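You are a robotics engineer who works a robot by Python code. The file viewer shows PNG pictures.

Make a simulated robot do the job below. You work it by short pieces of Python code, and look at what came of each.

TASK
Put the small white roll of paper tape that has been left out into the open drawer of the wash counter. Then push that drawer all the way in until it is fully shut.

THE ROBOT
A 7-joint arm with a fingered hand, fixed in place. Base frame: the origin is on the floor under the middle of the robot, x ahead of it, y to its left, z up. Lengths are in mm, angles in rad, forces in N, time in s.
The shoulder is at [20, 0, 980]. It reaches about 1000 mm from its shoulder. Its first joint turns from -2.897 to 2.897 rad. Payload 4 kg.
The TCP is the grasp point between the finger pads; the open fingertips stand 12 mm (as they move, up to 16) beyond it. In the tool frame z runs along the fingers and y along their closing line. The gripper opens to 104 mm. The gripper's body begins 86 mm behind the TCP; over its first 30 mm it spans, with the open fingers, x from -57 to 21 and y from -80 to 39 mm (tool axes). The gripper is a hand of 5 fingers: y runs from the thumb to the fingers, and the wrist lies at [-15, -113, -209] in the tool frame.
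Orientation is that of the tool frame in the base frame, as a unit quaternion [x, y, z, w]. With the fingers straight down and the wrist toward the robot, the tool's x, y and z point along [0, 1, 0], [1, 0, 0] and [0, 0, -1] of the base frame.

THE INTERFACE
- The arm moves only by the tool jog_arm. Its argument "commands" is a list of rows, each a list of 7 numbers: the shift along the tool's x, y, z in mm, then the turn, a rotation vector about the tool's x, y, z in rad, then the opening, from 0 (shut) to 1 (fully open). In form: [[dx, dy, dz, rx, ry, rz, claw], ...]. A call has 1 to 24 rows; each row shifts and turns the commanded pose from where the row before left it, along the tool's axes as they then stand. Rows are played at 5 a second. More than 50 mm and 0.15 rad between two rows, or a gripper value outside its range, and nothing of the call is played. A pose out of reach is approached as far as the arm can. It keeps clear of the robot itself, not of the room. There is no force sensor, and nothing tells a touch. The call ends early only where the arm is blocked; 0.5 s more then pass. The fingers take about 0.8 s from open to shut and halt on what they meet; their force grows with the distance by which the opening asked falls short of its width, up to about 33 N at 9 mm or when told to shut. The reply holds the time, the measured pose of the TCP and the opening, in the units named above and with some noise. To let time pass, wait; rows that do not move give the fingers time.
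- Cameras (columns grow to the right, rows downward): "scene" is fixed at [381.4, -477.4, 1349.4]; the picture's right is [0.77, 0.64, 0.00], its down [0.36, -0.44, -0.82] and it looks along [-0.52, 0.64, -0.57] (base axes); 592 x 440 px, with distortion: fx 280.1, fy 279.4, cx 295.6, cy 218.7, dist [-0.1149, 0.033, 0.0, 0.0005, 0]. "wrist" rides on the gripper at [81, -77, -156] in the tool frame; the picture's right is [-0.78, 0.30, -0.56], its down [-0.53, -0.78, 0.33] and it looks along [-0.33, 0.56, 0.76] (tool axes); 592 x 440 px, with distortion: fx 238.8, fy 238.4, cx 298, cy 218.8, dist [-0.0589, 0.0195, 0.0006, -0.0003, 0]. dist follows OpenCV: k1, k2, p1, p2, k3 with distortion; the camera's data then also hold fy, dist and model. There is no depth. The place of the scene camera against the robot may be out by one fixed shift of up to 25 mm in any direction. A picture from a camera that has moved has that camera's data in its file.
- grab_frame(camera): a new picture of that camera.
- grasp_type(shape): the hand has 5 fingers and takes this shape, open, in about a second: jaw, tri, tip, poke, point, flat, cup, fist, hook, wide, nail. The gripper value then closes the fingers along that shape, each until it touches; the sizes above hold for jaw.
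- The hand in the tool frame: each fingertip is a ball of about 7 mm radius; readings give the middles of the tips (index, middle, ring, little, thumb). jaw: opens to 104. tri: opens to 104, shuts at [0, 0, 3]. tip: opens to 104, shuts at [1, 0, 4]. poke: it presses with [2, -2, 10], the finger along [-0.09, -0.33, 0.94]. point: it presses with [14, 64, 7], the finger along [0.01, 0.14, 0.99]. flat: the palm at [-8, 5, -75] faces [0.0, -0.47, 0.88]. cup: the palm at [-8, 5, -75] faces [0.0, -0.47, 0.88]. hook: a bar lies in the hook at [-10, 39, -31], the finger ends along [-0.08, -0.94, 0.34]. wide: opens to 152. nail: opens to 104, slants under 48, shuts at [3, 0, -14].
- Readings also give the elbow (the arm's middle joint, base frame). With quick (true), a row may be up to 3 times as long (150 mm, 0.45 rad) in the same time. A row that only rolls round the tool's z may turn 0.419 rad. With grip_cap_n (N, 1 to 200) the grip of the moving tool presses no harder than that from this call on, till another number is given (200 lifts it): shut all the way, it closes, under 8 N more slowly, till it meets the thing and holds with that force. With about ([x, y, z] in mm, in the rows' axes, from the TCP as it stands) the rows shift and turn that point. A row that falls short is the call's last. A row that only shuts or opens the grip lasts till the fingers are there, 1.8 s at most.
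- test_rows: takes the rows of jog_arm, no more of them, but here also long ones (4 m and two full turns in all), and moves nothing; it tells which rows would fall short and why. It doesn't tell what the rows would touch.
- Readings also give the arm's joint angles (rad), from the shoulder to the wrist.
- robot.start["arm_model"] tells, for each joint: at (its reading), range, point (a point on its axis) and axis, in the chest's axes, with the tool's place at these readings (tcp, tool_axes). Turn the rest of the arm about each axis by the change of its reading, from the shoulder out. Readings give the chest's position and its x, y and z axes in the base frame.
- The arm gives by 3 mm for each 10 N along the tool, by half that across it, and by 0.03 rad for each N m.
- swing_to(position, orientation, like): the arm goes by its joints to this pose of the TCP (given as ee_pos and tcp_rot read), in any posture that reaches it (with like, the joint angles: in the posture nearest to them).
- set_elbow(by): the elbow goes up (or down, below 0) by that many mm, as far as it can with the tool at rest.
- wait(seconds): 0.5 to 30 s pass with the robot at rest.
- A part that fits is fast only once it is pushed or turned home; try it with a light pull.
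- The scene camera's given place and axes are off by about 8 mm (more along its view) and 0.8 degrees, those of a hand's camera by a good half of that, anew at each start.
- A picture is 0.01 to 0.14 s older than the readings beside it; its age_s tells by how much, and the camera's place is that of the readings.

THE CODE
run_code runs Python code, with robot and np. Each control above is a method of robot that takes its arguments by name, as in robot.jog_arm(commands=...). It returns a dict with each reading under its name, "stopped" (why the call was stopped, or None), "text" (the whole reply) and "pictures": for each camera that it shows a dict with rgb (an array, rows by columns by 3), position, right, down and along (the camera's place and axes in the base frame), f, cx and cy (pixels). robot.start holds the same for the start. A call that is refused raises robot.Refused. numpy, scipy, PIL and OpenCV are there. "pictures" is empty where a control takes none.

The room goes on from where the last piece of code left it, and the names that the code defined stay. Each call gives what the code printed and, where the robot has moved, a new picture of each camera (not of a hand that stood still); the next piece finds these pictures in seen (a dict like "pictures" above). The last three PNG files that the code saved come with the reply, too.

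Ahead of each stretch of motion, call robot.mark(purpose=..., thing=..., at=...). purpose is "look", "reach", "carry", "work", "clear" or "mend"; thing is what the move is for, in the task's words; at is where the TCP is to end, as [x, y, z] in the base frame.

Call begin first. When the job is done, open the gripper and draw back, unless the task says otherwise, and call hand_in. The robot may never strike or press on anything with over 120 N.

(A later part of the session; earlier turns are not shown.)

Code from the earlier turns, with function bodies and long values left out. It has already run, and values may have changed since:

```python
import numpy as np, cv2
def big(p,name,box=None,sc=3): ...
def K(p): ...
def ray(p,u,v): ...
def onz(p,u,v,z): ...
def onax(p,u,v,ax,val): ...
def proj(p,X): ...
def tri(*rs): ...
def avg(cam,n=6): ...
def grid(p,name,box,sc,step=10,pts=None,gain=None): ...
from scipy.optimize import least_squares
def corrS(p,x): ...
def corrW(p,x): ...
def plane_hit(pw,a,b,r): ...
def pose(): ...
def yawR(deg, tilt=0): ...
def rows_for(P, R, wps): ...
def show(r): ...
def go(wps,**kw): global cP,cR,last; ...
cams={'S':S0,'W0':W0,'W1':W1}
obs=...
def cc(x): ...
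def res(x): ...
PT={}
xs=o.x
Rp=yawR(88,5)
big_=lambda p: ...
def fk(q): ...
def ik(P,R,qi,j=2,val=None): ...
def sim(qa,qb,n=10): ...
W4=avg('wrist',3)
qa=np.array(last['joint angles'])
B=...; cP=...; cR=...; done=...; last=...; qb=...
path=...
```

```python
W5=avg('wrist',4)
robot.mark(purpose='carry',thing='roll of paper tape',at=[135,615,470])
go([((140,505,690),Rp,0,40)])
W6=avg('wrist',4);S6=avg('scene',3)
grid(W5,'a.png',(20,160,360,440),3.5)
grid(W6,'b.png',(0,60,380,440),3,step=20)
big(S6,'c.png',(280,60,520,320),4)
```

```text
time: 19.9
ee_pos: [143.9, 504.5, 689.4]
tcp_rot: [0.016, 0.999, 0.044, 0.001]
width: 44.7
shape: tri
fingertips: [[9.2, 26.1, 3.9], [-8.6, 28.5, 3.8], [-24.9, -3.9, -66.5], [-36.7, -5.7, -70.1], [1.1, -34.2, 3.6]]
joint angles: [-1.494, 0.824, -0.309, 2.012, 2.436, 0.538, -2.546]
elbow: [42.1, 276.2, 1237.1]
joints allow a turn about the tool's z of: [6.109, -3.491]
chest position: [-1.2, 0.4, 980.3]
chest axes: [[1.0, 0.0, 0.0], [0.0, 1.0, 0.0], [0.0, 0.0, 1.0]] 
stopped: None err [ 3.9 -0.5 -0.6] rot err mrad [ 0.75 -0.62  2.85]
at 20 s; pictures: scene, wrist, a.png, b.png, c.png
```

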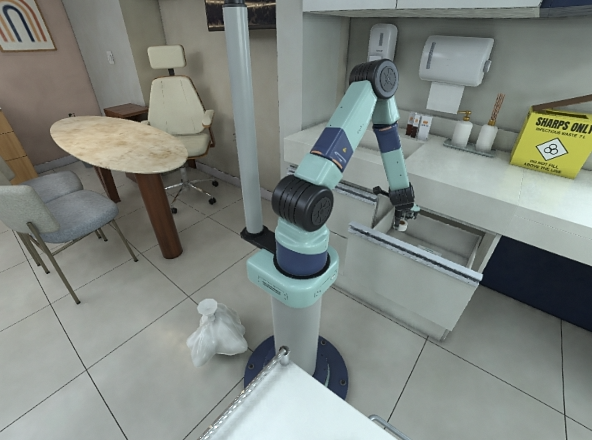

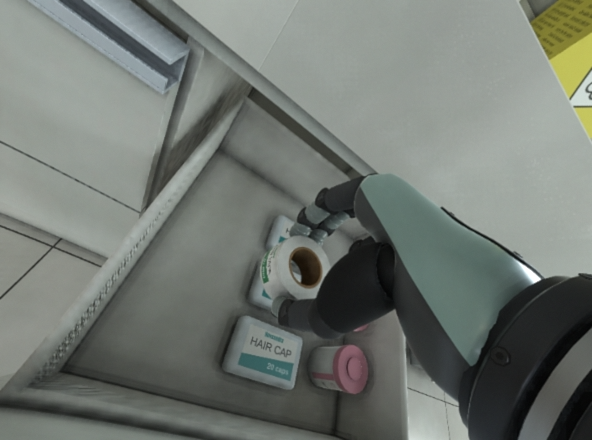

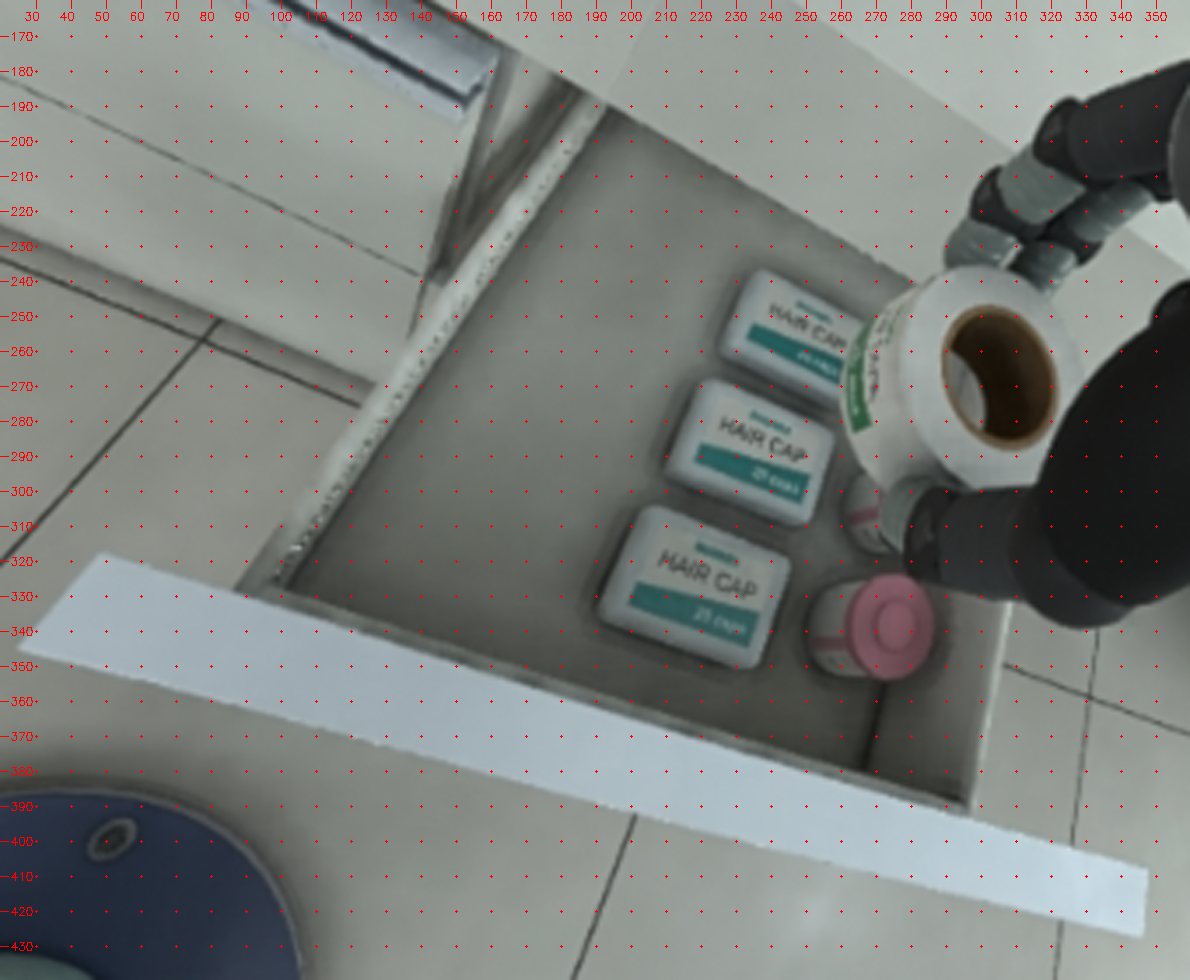

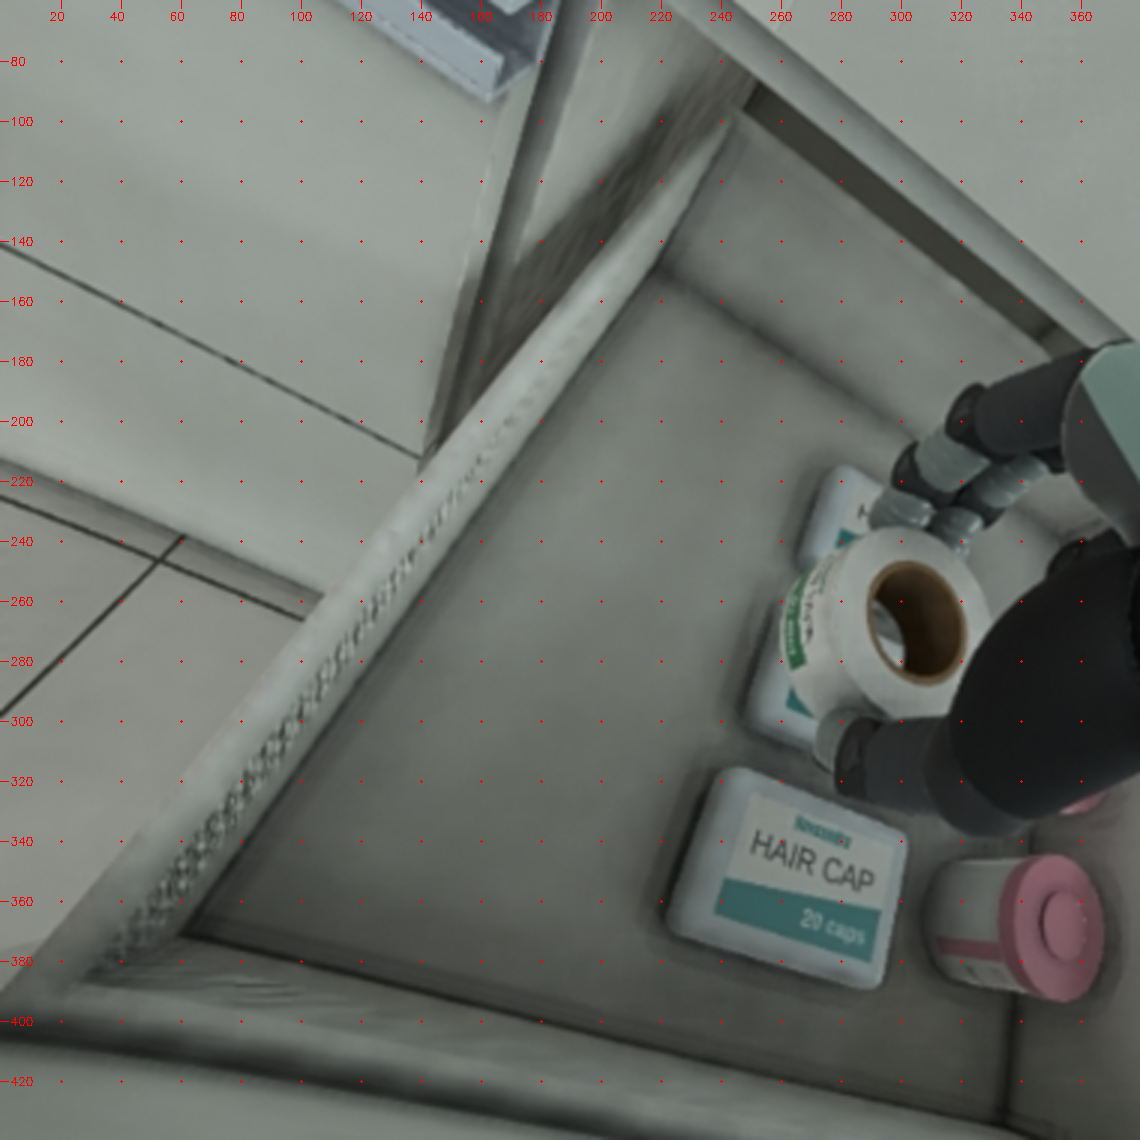

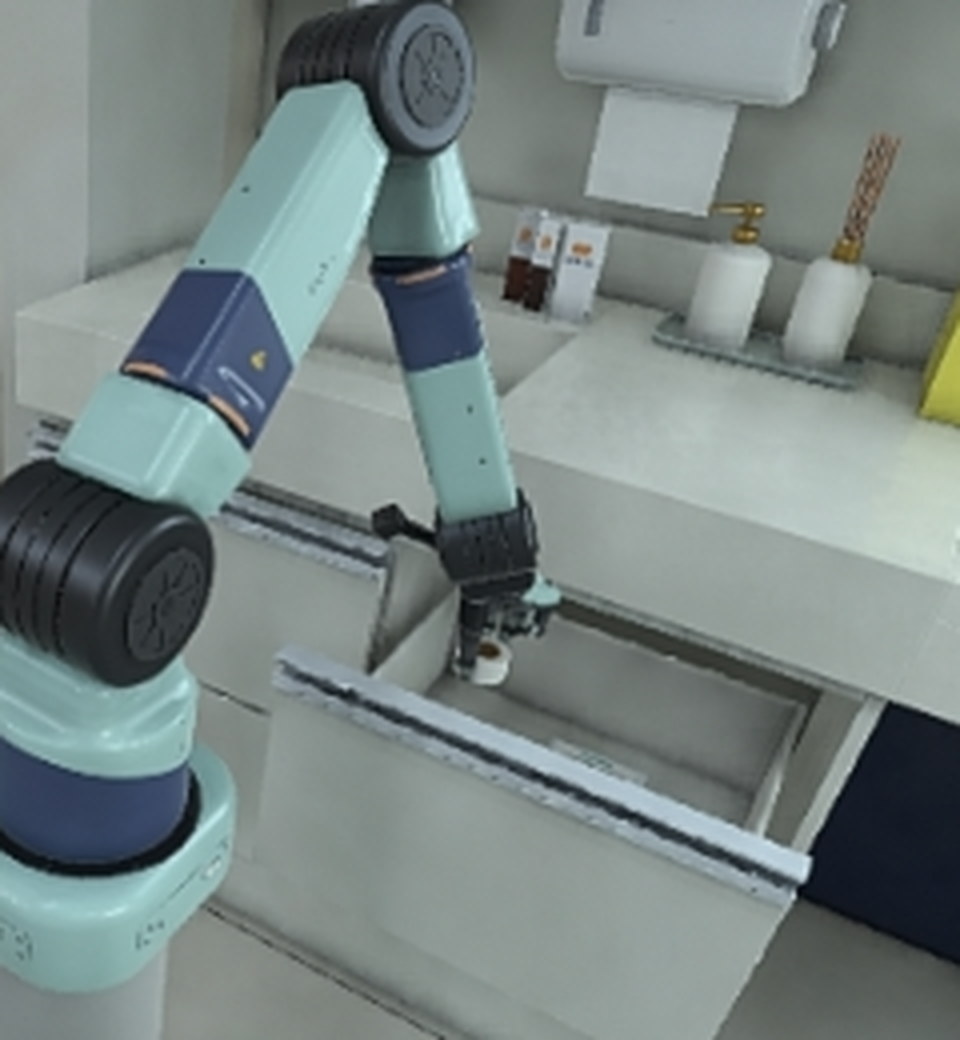

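```python
cams.update(W4=W4,W5=W5,W6=W6)
obs['fin']['W5']=(347.5,408);obs['fout']['W5']=(346.5,427)
obs['finL']={'S':(351.5,220.3),'W5':(48,317.5)}
obs['foutL']={'S':(348.5,224.7),'W5':(24.5,344.5)}
obs['jar2'].update(W4=(262,357),W5=(275,338),W6=(354.5,368))
obs['flFR']={'W1':(206,400),'W6':(333.5,434)}
obs['teal']={'W1':(105,385),'W6':(238,364),'W5':(199,333.5)}
obs['nb']={'W5':(151.5,194.5),'W6':(163,93.5),'S':(374,205)}
obs['floorY']={'W5':(78.5,256),'W6':(53,246.3)}
o=least_squares(res,xs,x_scale=[10]*3+[.01]*3+[3]*3+[.01]*3,loss='soft_l1');xs=o.x
print(xs[:3],xs[3:6]*1000,xs[6:9],xs[9:]*1000)
C=cc(xs)
for n,ob in obs.items():
    X,e=tri(*[ray(C[k],*q) for k,q in ob.items()]);PT[n]=X;print(n,X.round(1),np.array(e).round(1))
w=C['W6']
print('right edge',plane_hit(C['W0'],(0,190),(134,255),ray(w,333.5,434)),plane_hit(C['W0'],(0,190),(134,255),ray(w,337,400)))
print('front edge',plane_hit(C['W1'],(0,436),(206,400),ray(w,200,404)))
print('back-left',tri(ray(w,217,148),ray(C['S'],391,228.5)),'top',tri(ray(w,245,95),ray(C['S'],395.5,205.5)))
for z in (445,455): print(z,[onz(w,*q,z).round() for q in [(60,370.5),(217,148),(222,366),(238,320),(249,298),(266,248)]])
print('wall top',[onz(w,*q,597).round() for q in [(0,392),(140,214),(240,100),(30,385),(150,218)]])
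print('apron bottom',[onax(w,*q,1,614).round() for q in [(260,67),(372,172)]],[onax(w,*q,1,640).round() for q in [(250,85),(350,167)]])
grid(W4,'a.png',(20,180,320,440),4)
```

```text
[ 5.17  3.06 -5.84] [-2.31  0.36 -8.11] [-1.46 -0.72  0.02] [ 0.7  -0.86 -0.65]
fin [474.7 377.4 706.9] [0.6 1.  0.4 0.3]
fout [477.  348.2 704.2] [0.9 0.5 1.3]
seamtop [497.5 614.6 865.2] [0.1 0.1]
seammid [499.  614.8 825.6] [0.9 0.9]
seambot [498.8 615.7 731.4] [1.8 1.8]
roll [285.7 819.8 893.4] [1.  1.  0.1]
jar1 [382.8 579.1 527.4] [0.8 0.8]
jar2 [385.5 483.7 525.3] [0.1 1.2 2.5 2.  0.3]
sharpR [ 682.3 1036.9  869.7] [1.6 1.6]
floorX [1039.   595.7    4.2] [2.9 2.  1.1]
finL [-13.8 373.3 707.4] [0.9 0.9]
foutL [-12.8 345.3 702.8] [1. 1.]
flFR [437.7 388.8 439.7] [0.9 0.9]
teal [212.4 443.3 469.5] [1.5 0.9 1.7]
nb [-18.9 598.  669.6] [0.1 0.1 0.1]
floorY [-204.6  593.6  -11.3] [1.7 1.7]
right edge [436.19 389.7  441.  ] [435.86 439.02 440.96]
front edge [195.24 386.64 427.76]
back-left (array([ 22.12, 811.72, 429.81]), [0.08923969229416381, 0.08923969229415864]) top (array([ 20.3 , 802.73, 584.45]), [0.9409765108650694, 0.9409765108651522])
445 [array([ 27., 386., 445.]), array([ 24., 797., 445.]), array([201., 437., 445.]), array([200., 504., 445.]), array([205., 543., 445.]), array([203., 645., 445.])]
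455 [array([ 27., 387., 455.]), array([ 24., 787., 455.]), array([197., 436., 455.]), array([196., 501., 455.]), array([201., 540., 455.]), array([200., 640., 455.])]
wall top [array([ 20., 384., 597.]), array([ 16., 522., 597.]), array([ 21., 766., 597.]), array([ 30., 389., 597.]), array([ 25., 523., 597.])]
apron bottom [array([ 38., 614., 738.]), array([176., 614., 731.])] [array([ 36., 640., 704.]), array([170., 640., 703.])]
at 20 s; pictures: a.png
```

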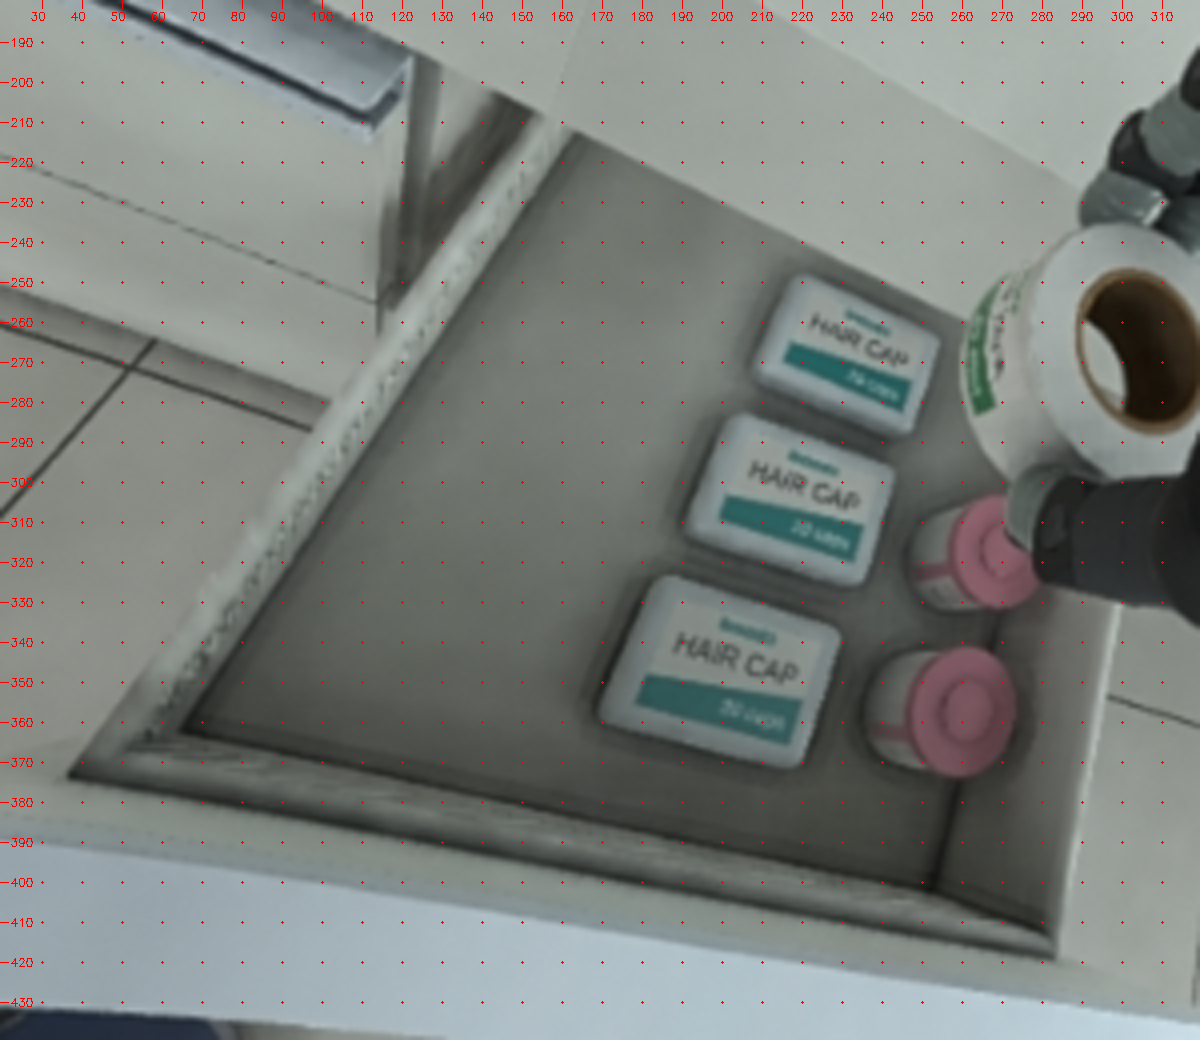

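```python
Rq=yawR(98,5)
path=[((142,520,640),yawR(91,5),0,40),((144,590,555),Rq,0,38),((143,600,490),Rq,0,33)]
print(robot.test_rows(commands=rows_for(cP,cR,path+[((143,600,445),Rq,0,33)]))['text'])
robot.mark(purpose='carry',thing='roll of paper tape',at=[145,600,457])
go(path)
W7=avg('wrist',4);S7=avg('scene',3)
grid(W7,'b.png',(0,0,460,440),2.5,step=20)
big(S7,'c.png',(320,140,520,320),5)
```

```text
every row is in reach
fingertips at the last pose, as now bent (base frame): [[130.0, 625.0, 443.0], [147.0, 629.0, 443.0], [169.0, 594.0, 510.0], [181.0, 593.0, 514.0], [147.0, 567.0, 439.0]]
time: 21.9
ee_pos: [144.2, 601.0, 491.1]
tcp_rot: [-0.069, 0.997, 0.043, -0.004]
width: 44.0
shape: tri
fingertips: [[9.2, 26.1, 3.9], [-8.6, 28.5, 3.8], [-24.9, -3.9, -66.5], [-36.7, -5.7, -70.1], [1.1, -34.2, 3.6]]
joint angles: [-1.415, 1.407, -0.222, 1.421, 2.377, 0.571, -2.559]
elbow: [78.6, 371.0, 1041.8]
joints allow a turn about the tool's z of: [0.349, -2.443]
chest position: [-1.2, 0.4, 980.3]
chest axes: [[1.0, 0.0, 0.0], [0.0, 1.0, 0.0], [0.0, 0.0, 1.0]] 
stopped: None err [1.2 1.  1.1] rot err mrad [-1.19  1.89 -1.34]
at 22 s; pictures: scene, wrist, b.png, c.png
```

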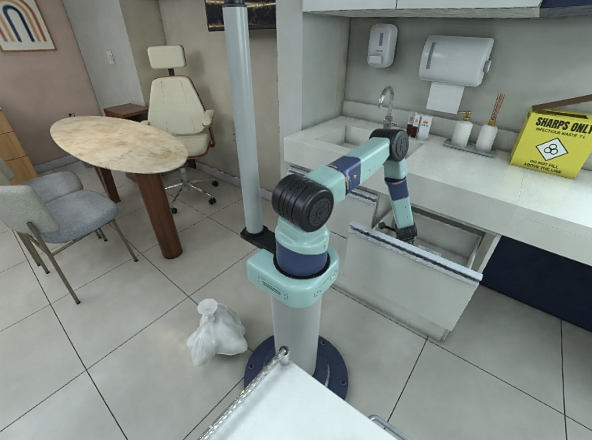

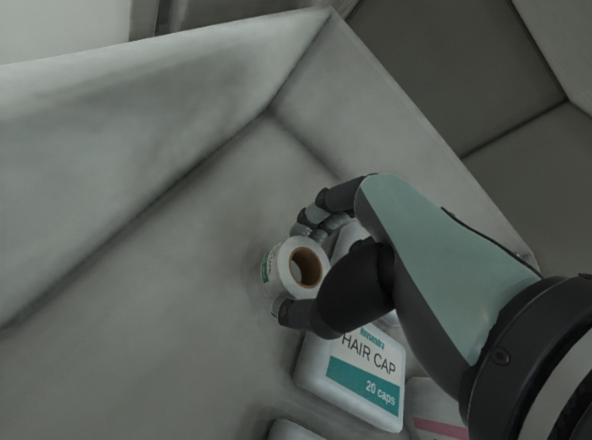

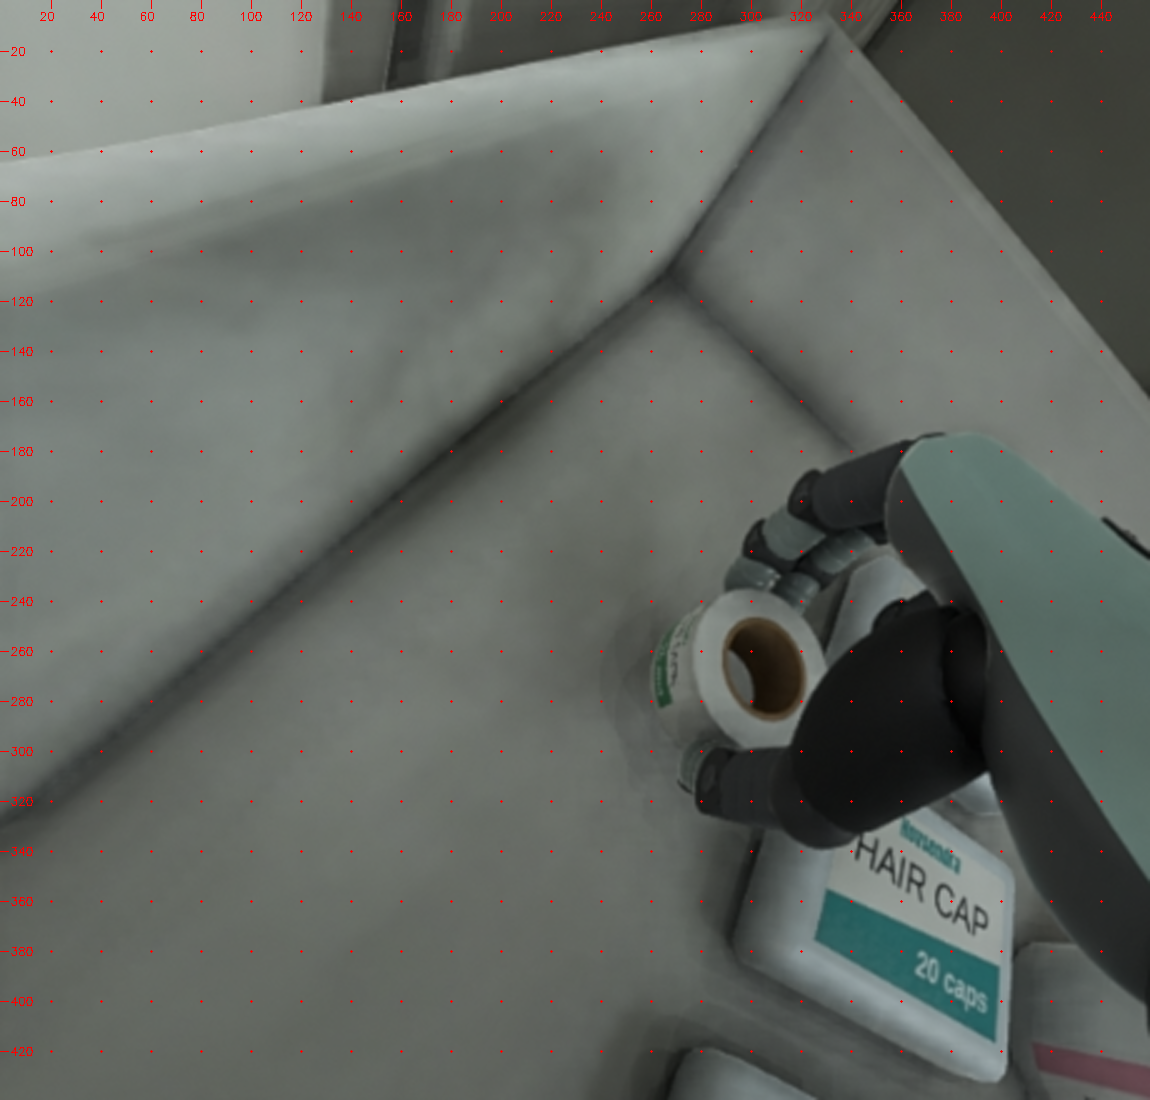

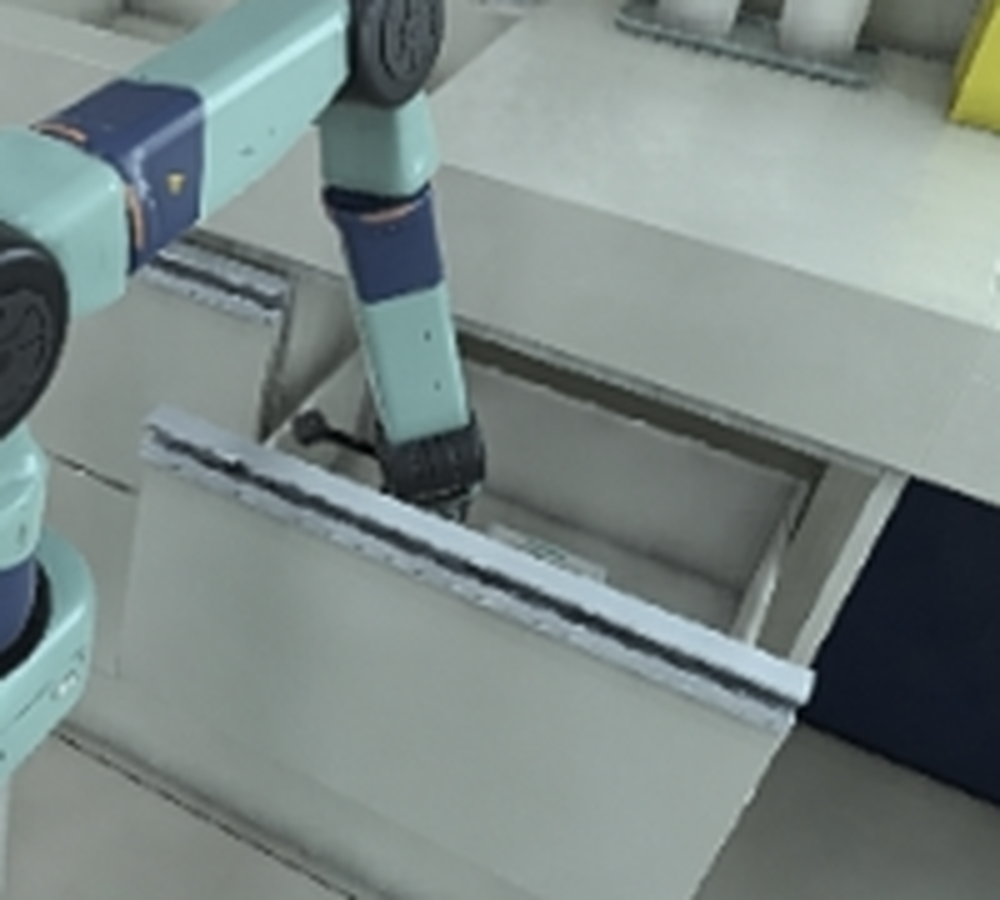

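```python
cams['W7']=W7;C=cc(xs);w=C['W7']
print('BL floor',tri(ray(w,267.5,111),ray(C['W6'],217,148)),tri(ray(w,267.5,111),ray(C['W6'],217,148),ray(C['S'],391,228.5)))
print('BL top',tri(ray(w,332,7),ray(C['W6'],245,95)))
print('teal2',tri(ray(w,325.5,375.5),ray(C['W1'],121,330.7),ray(C['W4'],199.5,308.5),ray(C['W5'],218,292)))
for q in [(0,329),(140,214),(220,148)]:
    print('left edge',plane_hit(C['W6'],(60,370.5),(217,148),ray(w,*q)),plane_hit(C['W1'],(0,340),(38,267),ray(w,*q)),onax(w,*q,0,25))
print('back edge',plane_hit(C['W6'],(217,148),(295,198),ray(w,320,161)))
print('front-left',tri(ray(C['W6'],60,370.5),ray(C['W4'],66,362.5)))
print('pack',[onz(w,*q,447).round() for q in [(293,375),(305,335),(330,258)]])
```

```text
BL floor (array([ 24.61, 806.26, 436.38]), [1.9730726377217722, 1.9730726377217764]) (array([ 24.22, 806.79, 435.  ]), [2.547509518733752, 1.5870246361587554, 1.5280370379725356])
BL top (array([ 18.96, 814.89, 577.46]), [0.44973028823779043, 0.44973028823775424])
teal2 (array([214.74, 548.3 , 468.29]), [0.9496569851864352, 1.1042517373750056, 0.5849787613199808, 0.4464503121479836])
left edge [ 25.41 485.59 440.14] [ 14.34 482.45 395.14] [ 25.   485.47 438.48]
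left edge [ 24.21 580.72 433.98] [  6.32 609.91 360.76] [ 25.   579.44 437.2 ]
left edge [ 22.77 700.25 426.92] [ -2.82 800.41 321.65] [ 25.   691.5  436.11]
back edge [131.37 811.93 433.65]
front-left (array([ 14.1 , 373.04, 275.69]), [1.1075652938863023, 1.1075652938862837])
pack [array([200., 540., 447.]), array([198., 573., 447.]), array([196., 663., 447.])]
at 22 s; pictures: none, as the robot has not moved
```

```python
robot.mark(purpose='carry',thing='roll of paper tape',at=[141,600,454])
go([((140,600,465),Rq,0,14),((140,600,453),Rq,0,6)])
W8=avg('wrist',4)
grid(W8,'a.png',(220,170,400,380),5,gain=0.3)
grid(W7,'b.png',(220,170,400,380),5,gain=0.3)
```

```text
time: 23.0
ee_pos: [141.5, 600.5, 456.9]
tcp_rot: [-0.07, 0.997, 0.044, -0.003]
width: 43.9
shape: tri
fingertips: [[9.2, 26.1, 3.9], [-8.6, 28.5, 3.8], [-24.9, -3.9, -66.5], [-36.7, -5.7, -70.1], [0.1, -34.6, 3.2]]
joint angles: [-1.424, 1.494, -0.227, 1.349, 2.421, 0.579, -2.578]
elbow: [74.7, 375.5, 1009.1]
joints allow a turn about the tool's z of: [0.349, -2.094]
chest position: [-1.2, 0.3, 980.3]
chest axes: [[1.0, 0.0, 0.0], [0.0, 1.0, 0.0001], [0.0, -0.0001, 1.0]] 
stopped: None err [1.5 0.5 3.9] rot err mrad [ 0.94 -0.05  0.56]
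at 23 s; pictures: scene, wrist, a.png, b.png
```

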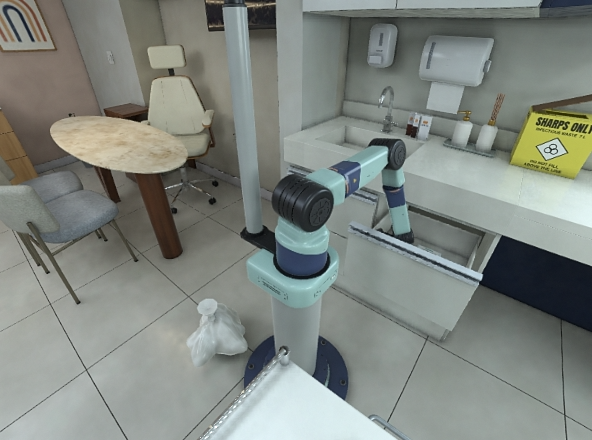

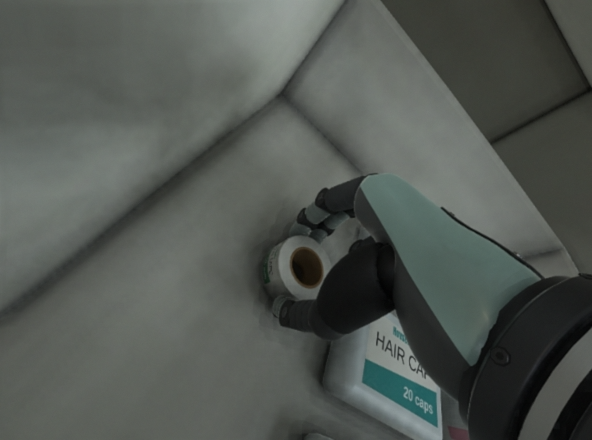

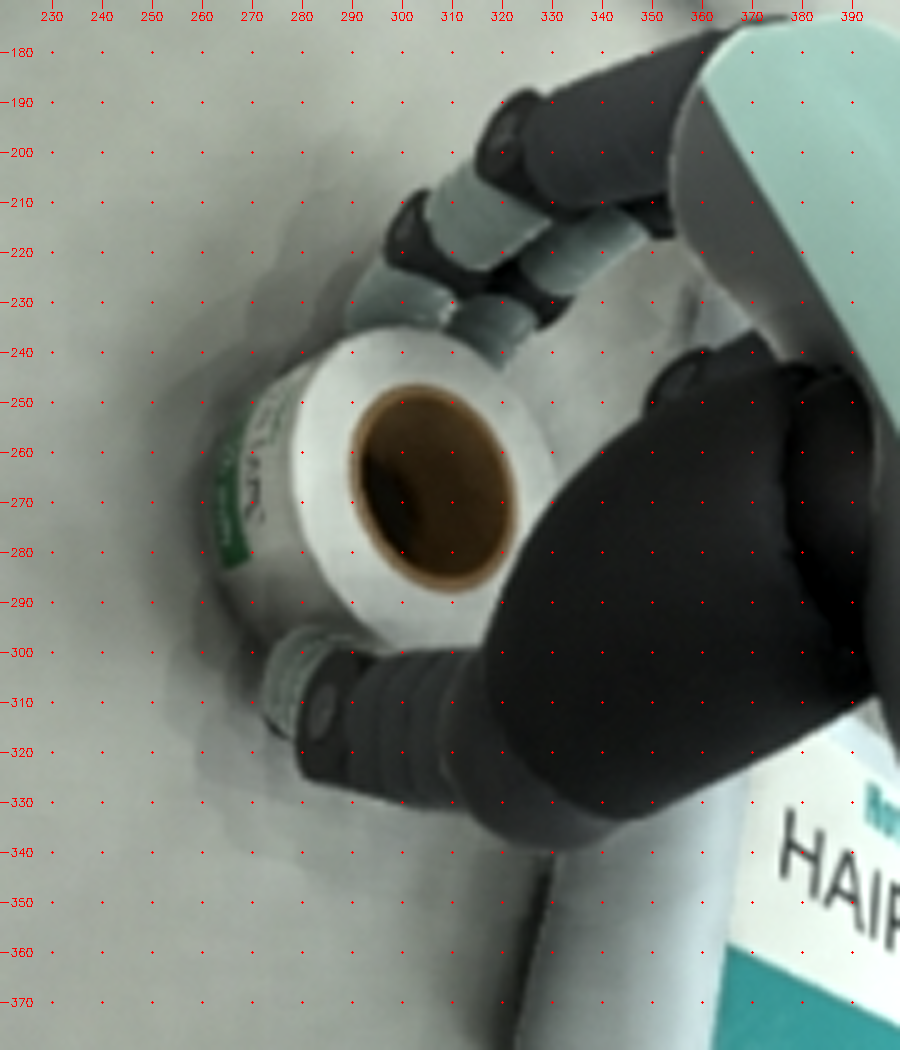

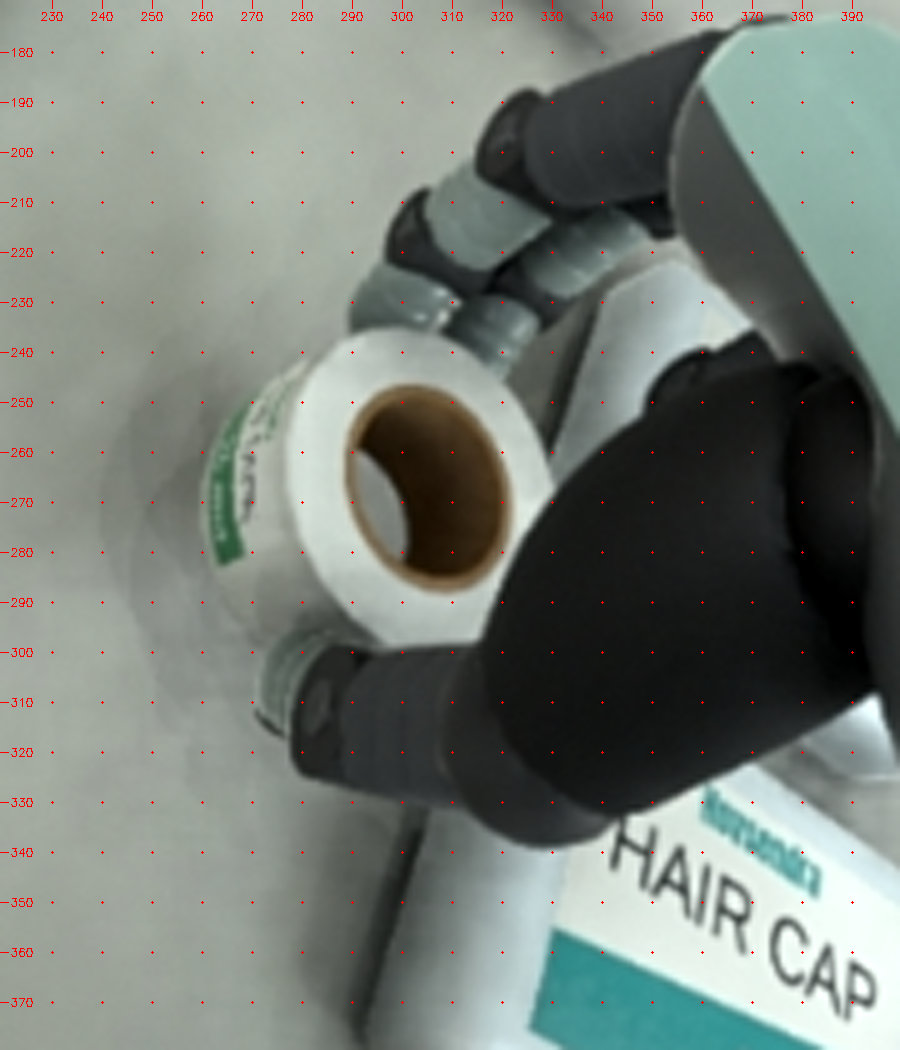

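```python
Rs=yawR(90,20)
out1=[((141,600,457),Rq,0.72,40),((141,600,457),Rq,0.72,40),((142,600,495),Rq,0.72,20)]
out2=[((144,588,560),Rq,0.72,40),((144,520,640),yawR(93,5),0.5,42),((150,500,720),yawR(92,5),0.3,42),((175,455,770),yawR(90,10),0.2,40),((220,310,775),Rs,0.2,42)]
push=[((230,275,720),Rs,0.2,42),((230,285,630),Rs,0.2,42),((230,590,630),Rs,0.2,42)]
print(robot.test_rows(commands=rows_for(cP,cR,big_(out1+out2+push)))['text'])
robot.mark(purpose='clear',thing='roll of paper tape',at=[142,600,495])
go(out1)
W9=avg('wrist',3)
grid(W9,'a.png',(180,140,420,400),4,gain=0.3)
```

```text
every row is in reach
fingertips at the last pose, as now bent (base frame): [[221.0, 616.0, 635.0], [238.0, 618.0, 636.0], [255.0, 564.0, 691.0], [267.0, 560.0, 694.0], [230.0, 559.0, 616.0]]
time: 24.4
ee_pos: [142.1, 598.9, 496.9]
tcp_rot: [-0.069, 0.997, 0.043, -0.003]
width: 75.3
shape: tri
fingertips: [[9.2, 43.9, 3.9], [-8.0, 45.4, 4.9], [-25.5, -8.9, -56.8], [-36.4, -8.5, -62.2], [-0.3, -45.7, 3.6]]
joint angles: [-1.417, 1.393, -0.22, 1.435, 2.379, 0.567, -2.562]
elbow: [79.4, 368.9, 1050.2]
joints allow a turn about the tool's z of: [0.349, -2.443]
chest position: [-1.2, 0.4, 980.3]
chest axes: [[1.0, 0.0, 0.0], [0.0, 1.0, 0.0], [0.0, 0.0, 1.0]] 
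stopped: None err [ 0.1 -1.1  1.9] rot err mrad [-1.05 -0.1  -1.43]
at 24 s; pictures: scene, wrist, a.png
```

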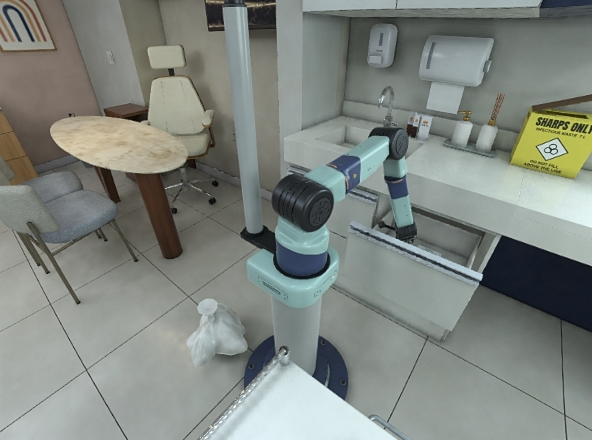

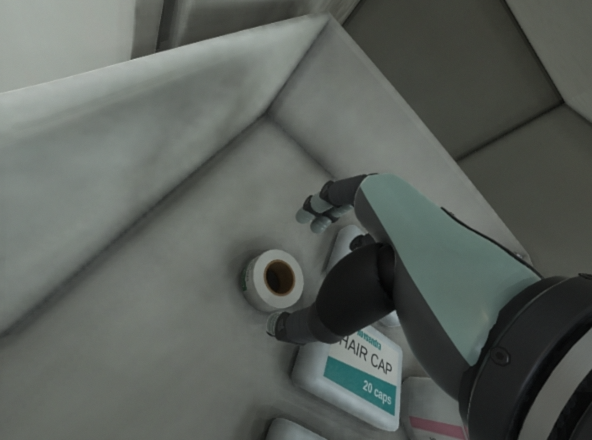

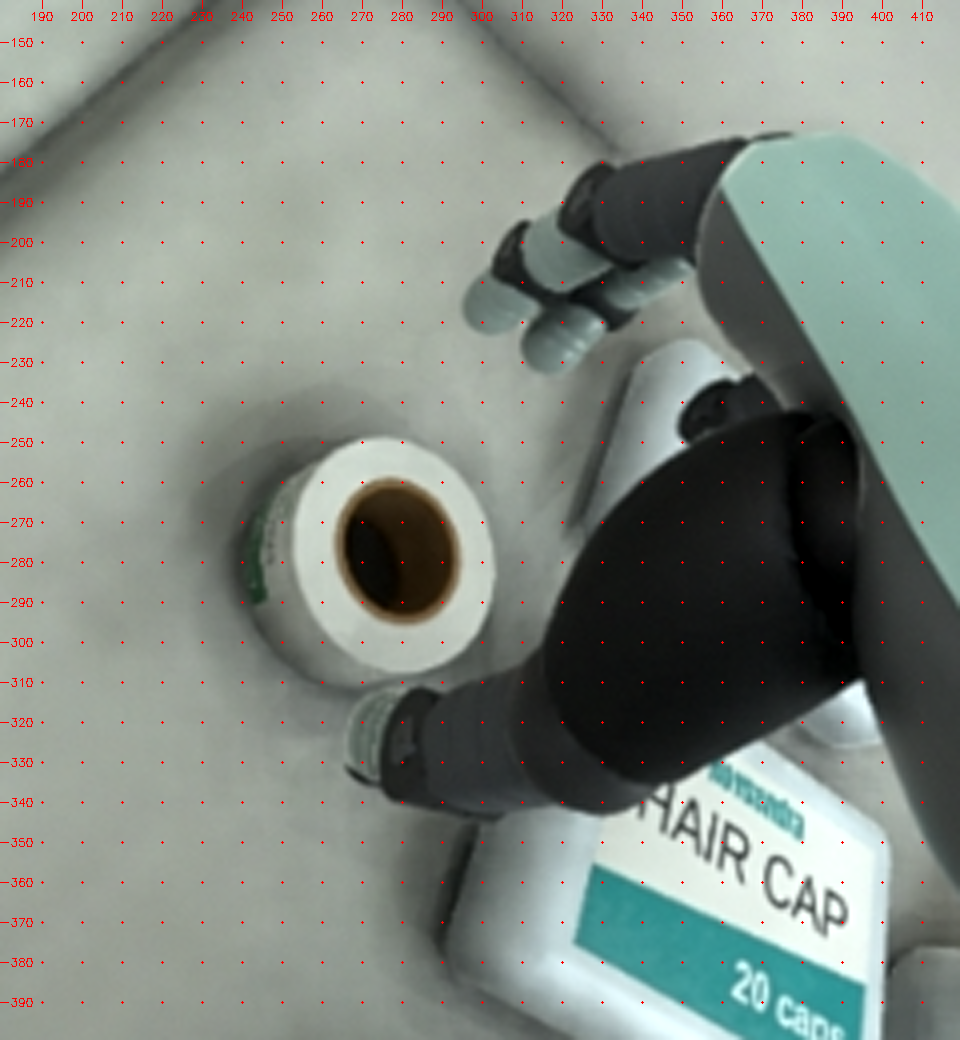

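```python
robot.mark(purpose='clear',thing='roll of paper tape',at=[150,500,720])
Rs=yawR(90,20)
wps=[((144,588,560),Rq,0.6,40),((144,520,640),yawR(93,5),0.4,42),((150,500,720),yawR(92,5),0.3,42),((175,455,770),yawR(90,10),0.2,40),((222,315,775),Rs,0.2,44),((238,275,725),Rs,0.2,40),((240,285,630),Rs,0.2,36)]
rows=rows_for(cP,cR,wps);print(len(rows),robot.test_rows(commands=rows)['text'])
go(wps[:3])
W10=last['pictures'].get('wrist')
robot.mark(purpose='reach',thing='open drawer of the wash counter',at=[240,285,630])
go(wps[3:])
last=robot.grasp_type(shape='fist');print(last['text'])
W11=avg('wrist',3);S11=avg('scene',3)
big(W11,'a.png',None,2);big(S11,'b.png',(260,120,520,360),4)
```

```text
18 every row is in reach
fingertips at the last pose, as now bent (base frame): [[231.0, 328.0, 641.0], [248.0, 329.0, 641.0], [265.0, 258.0, 680.0], [276.0, 256.0, 685.0], [240.0, 243.0, 611.0]]
time: 26.5
ee_pos: [151.2, 501.0, 720.0]
tcp_rot: [-0.018, 0.999, 0.043, -0.001]
width: 34.3
shape: tri
fingertips: [[8.7, 22.7, 2.6], [-9.0, 22.7, 3.0], [-24.8, -7.0, -55.2], [-37.1, -8.5, -61.5], [-0.1, -23.1, 2.0]]
joint angles: [-1.408, 0.731, -0.262, 2.019, 2.224, 0.503, -2.47]
elbow: [59.3, 249.7, 1261.6]
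joints allow a turn about the tool's z of: [6.283, -3.491]
chest position: [-1.2, 0.4, 980.3]
chest axes: [[1.0, 0.0, 0.0], [0.0, 1.0, 0.0], [0.0, 0.0, 1.0]] 
stopped: None err [1.2 1.  0. ] rot err mrad [-1.24  0.41  1.15]
time: 29.3
ee_pos: [241.2, 284.2, 628.6]
tcp_rot: [0.0, 0.985, 0.174, -0.002]
width: 19.2
shape: tri
fingertips: [[8.9, 16.9, 3.8], [-9.2, 17.6, 3.8], [-24.8, -7.0, -55.2], [-36.9, -8.3, -61.9], [0.1, -17.5, 2.5]]
joint angles: [-1.023, 1.232, -0.524, 2.265, 2.286, 1.555, -3.011]
elbow: [207.7, 307.0, 1104.4]
joints allow a turn about the tool's z of: [0.698, -0.524]
chest position: [-1.2, 0.4, 980.3]
chest axes: [[1.0, 0.0, 0.0], [0.0, 1.0, 0.0], [0.0, 0.0, 1.0]] 
stopped: None err [ 1.2 -0.8 -1.4] rot err mrad [0.63 3.94 0.69]
time: 30.9
ee_pos: [241.3, 284.2, 628.8]
tcp_rot: [0.0, 0.985, 0.173, 0.0]
width: 0.0
shape: fist
fingertips: [[6.0, -5.0, -55.9], [-9.4, -6.7, -55.7], [-24.7, -10.4, -56.1], [-37.8, -10.1, -60.6], [22.4, 20.3, -20.1]]
joint angles: [-1.023, 1.23, -0.522, 2.267, 2.286, 1.553, -3.011]
elbow: [206.4, 302.6, 1108.2]
chest position: [-1.2, 0.4, 980.3]
chest axes: [[1.0, 0.0, 0.0], [0.0, 1.0, 0.0], [0.0, 0.0, 1.0]]
at 31 s; pictures: scene, wrist, a.png, b.png
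```

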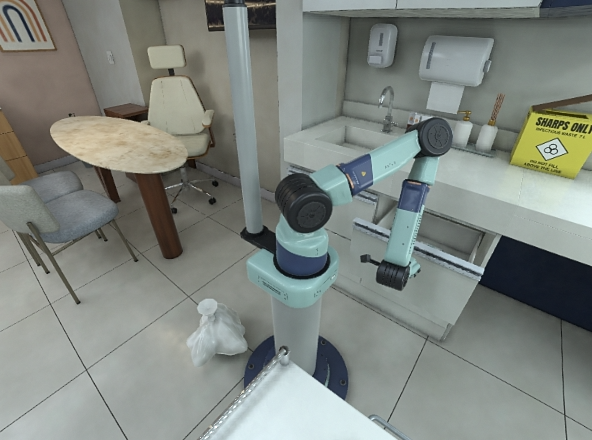

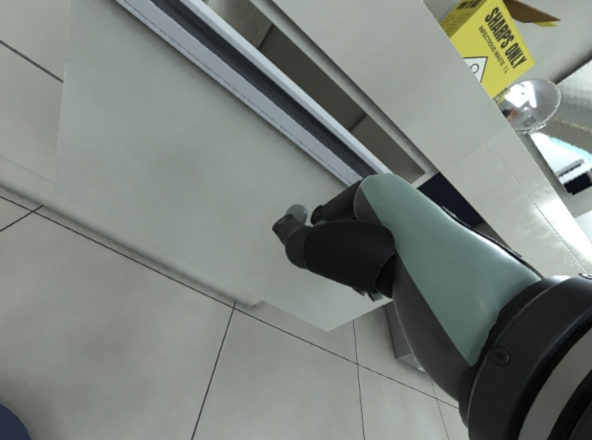

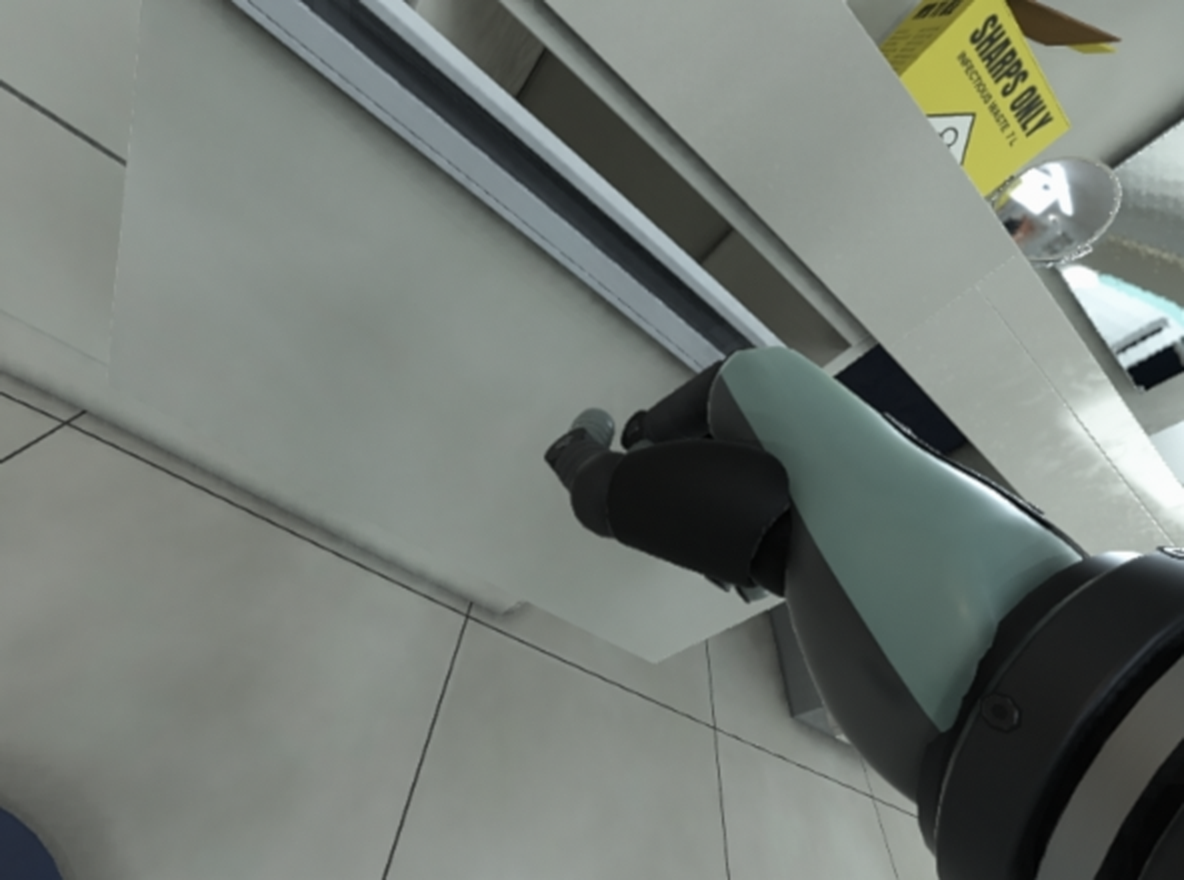

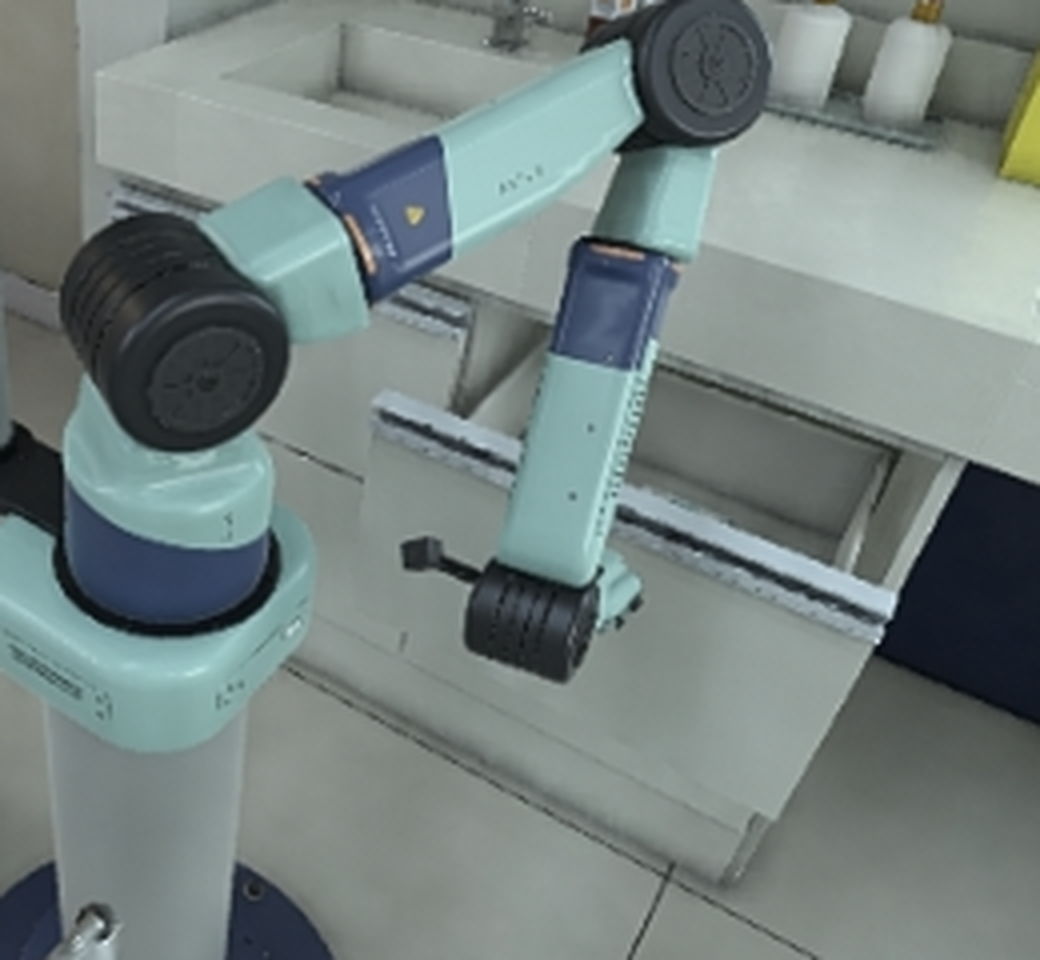

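```python
print(W10 is None)
grid(S11,'a.png',(335,185,395,245),14)
grid(S11,'b.png',(455,235,515,295),14)
w=corrW(W11,xs[6:]);Sc=C['S']
print('rail lower front edge z=669.6',[onz(w,*q,669.6).round(1) for q in [(116,0),(250,107),(350,186)]])
print('panel left edge x=-14',[onax(w,*q,0,-14).round(1) for q in [(70,0),(62,82),(55,190)]])
print('panel corner',onax(w,328,331,0,476),tri(ray(w,328,331),ray(corrS(S11,xs[:6]),453.7,324.5)))
print('neighbour seam', [onax(w,*q,1,610) for q in [(0,41),(62,81)]],[onax(C['W6'],*q,1,610) for q in [(0,141),(140,212)]])
```

```text
True
rail lower front edge z=669.6 [array([ 21.1, 380.4, 669.6]), array([140.4, 380.2, 669.6]), array([266.1, 384.5, 669.6])]
panel left edge x=-14 [array([-14. , 389.5, 642.7]), array([-14. , 388.1, 571.4]), array([-14. , 392.9, 409.1])]
panel corner [476.   392.42 411.77] (array([473.37, 390.95, 415.27]), [0.818943985538915, 0.8189439855388585])
neighbour seam [array([-270.59,  610.  ,  401.59]), array([-180.27,  610.  ,  402.01])] [array([-220.22,  610.  ,  399.46]), array([-19.06, 610.  , 402.81])]
at 31 s; pictures: a.png, b.png
```

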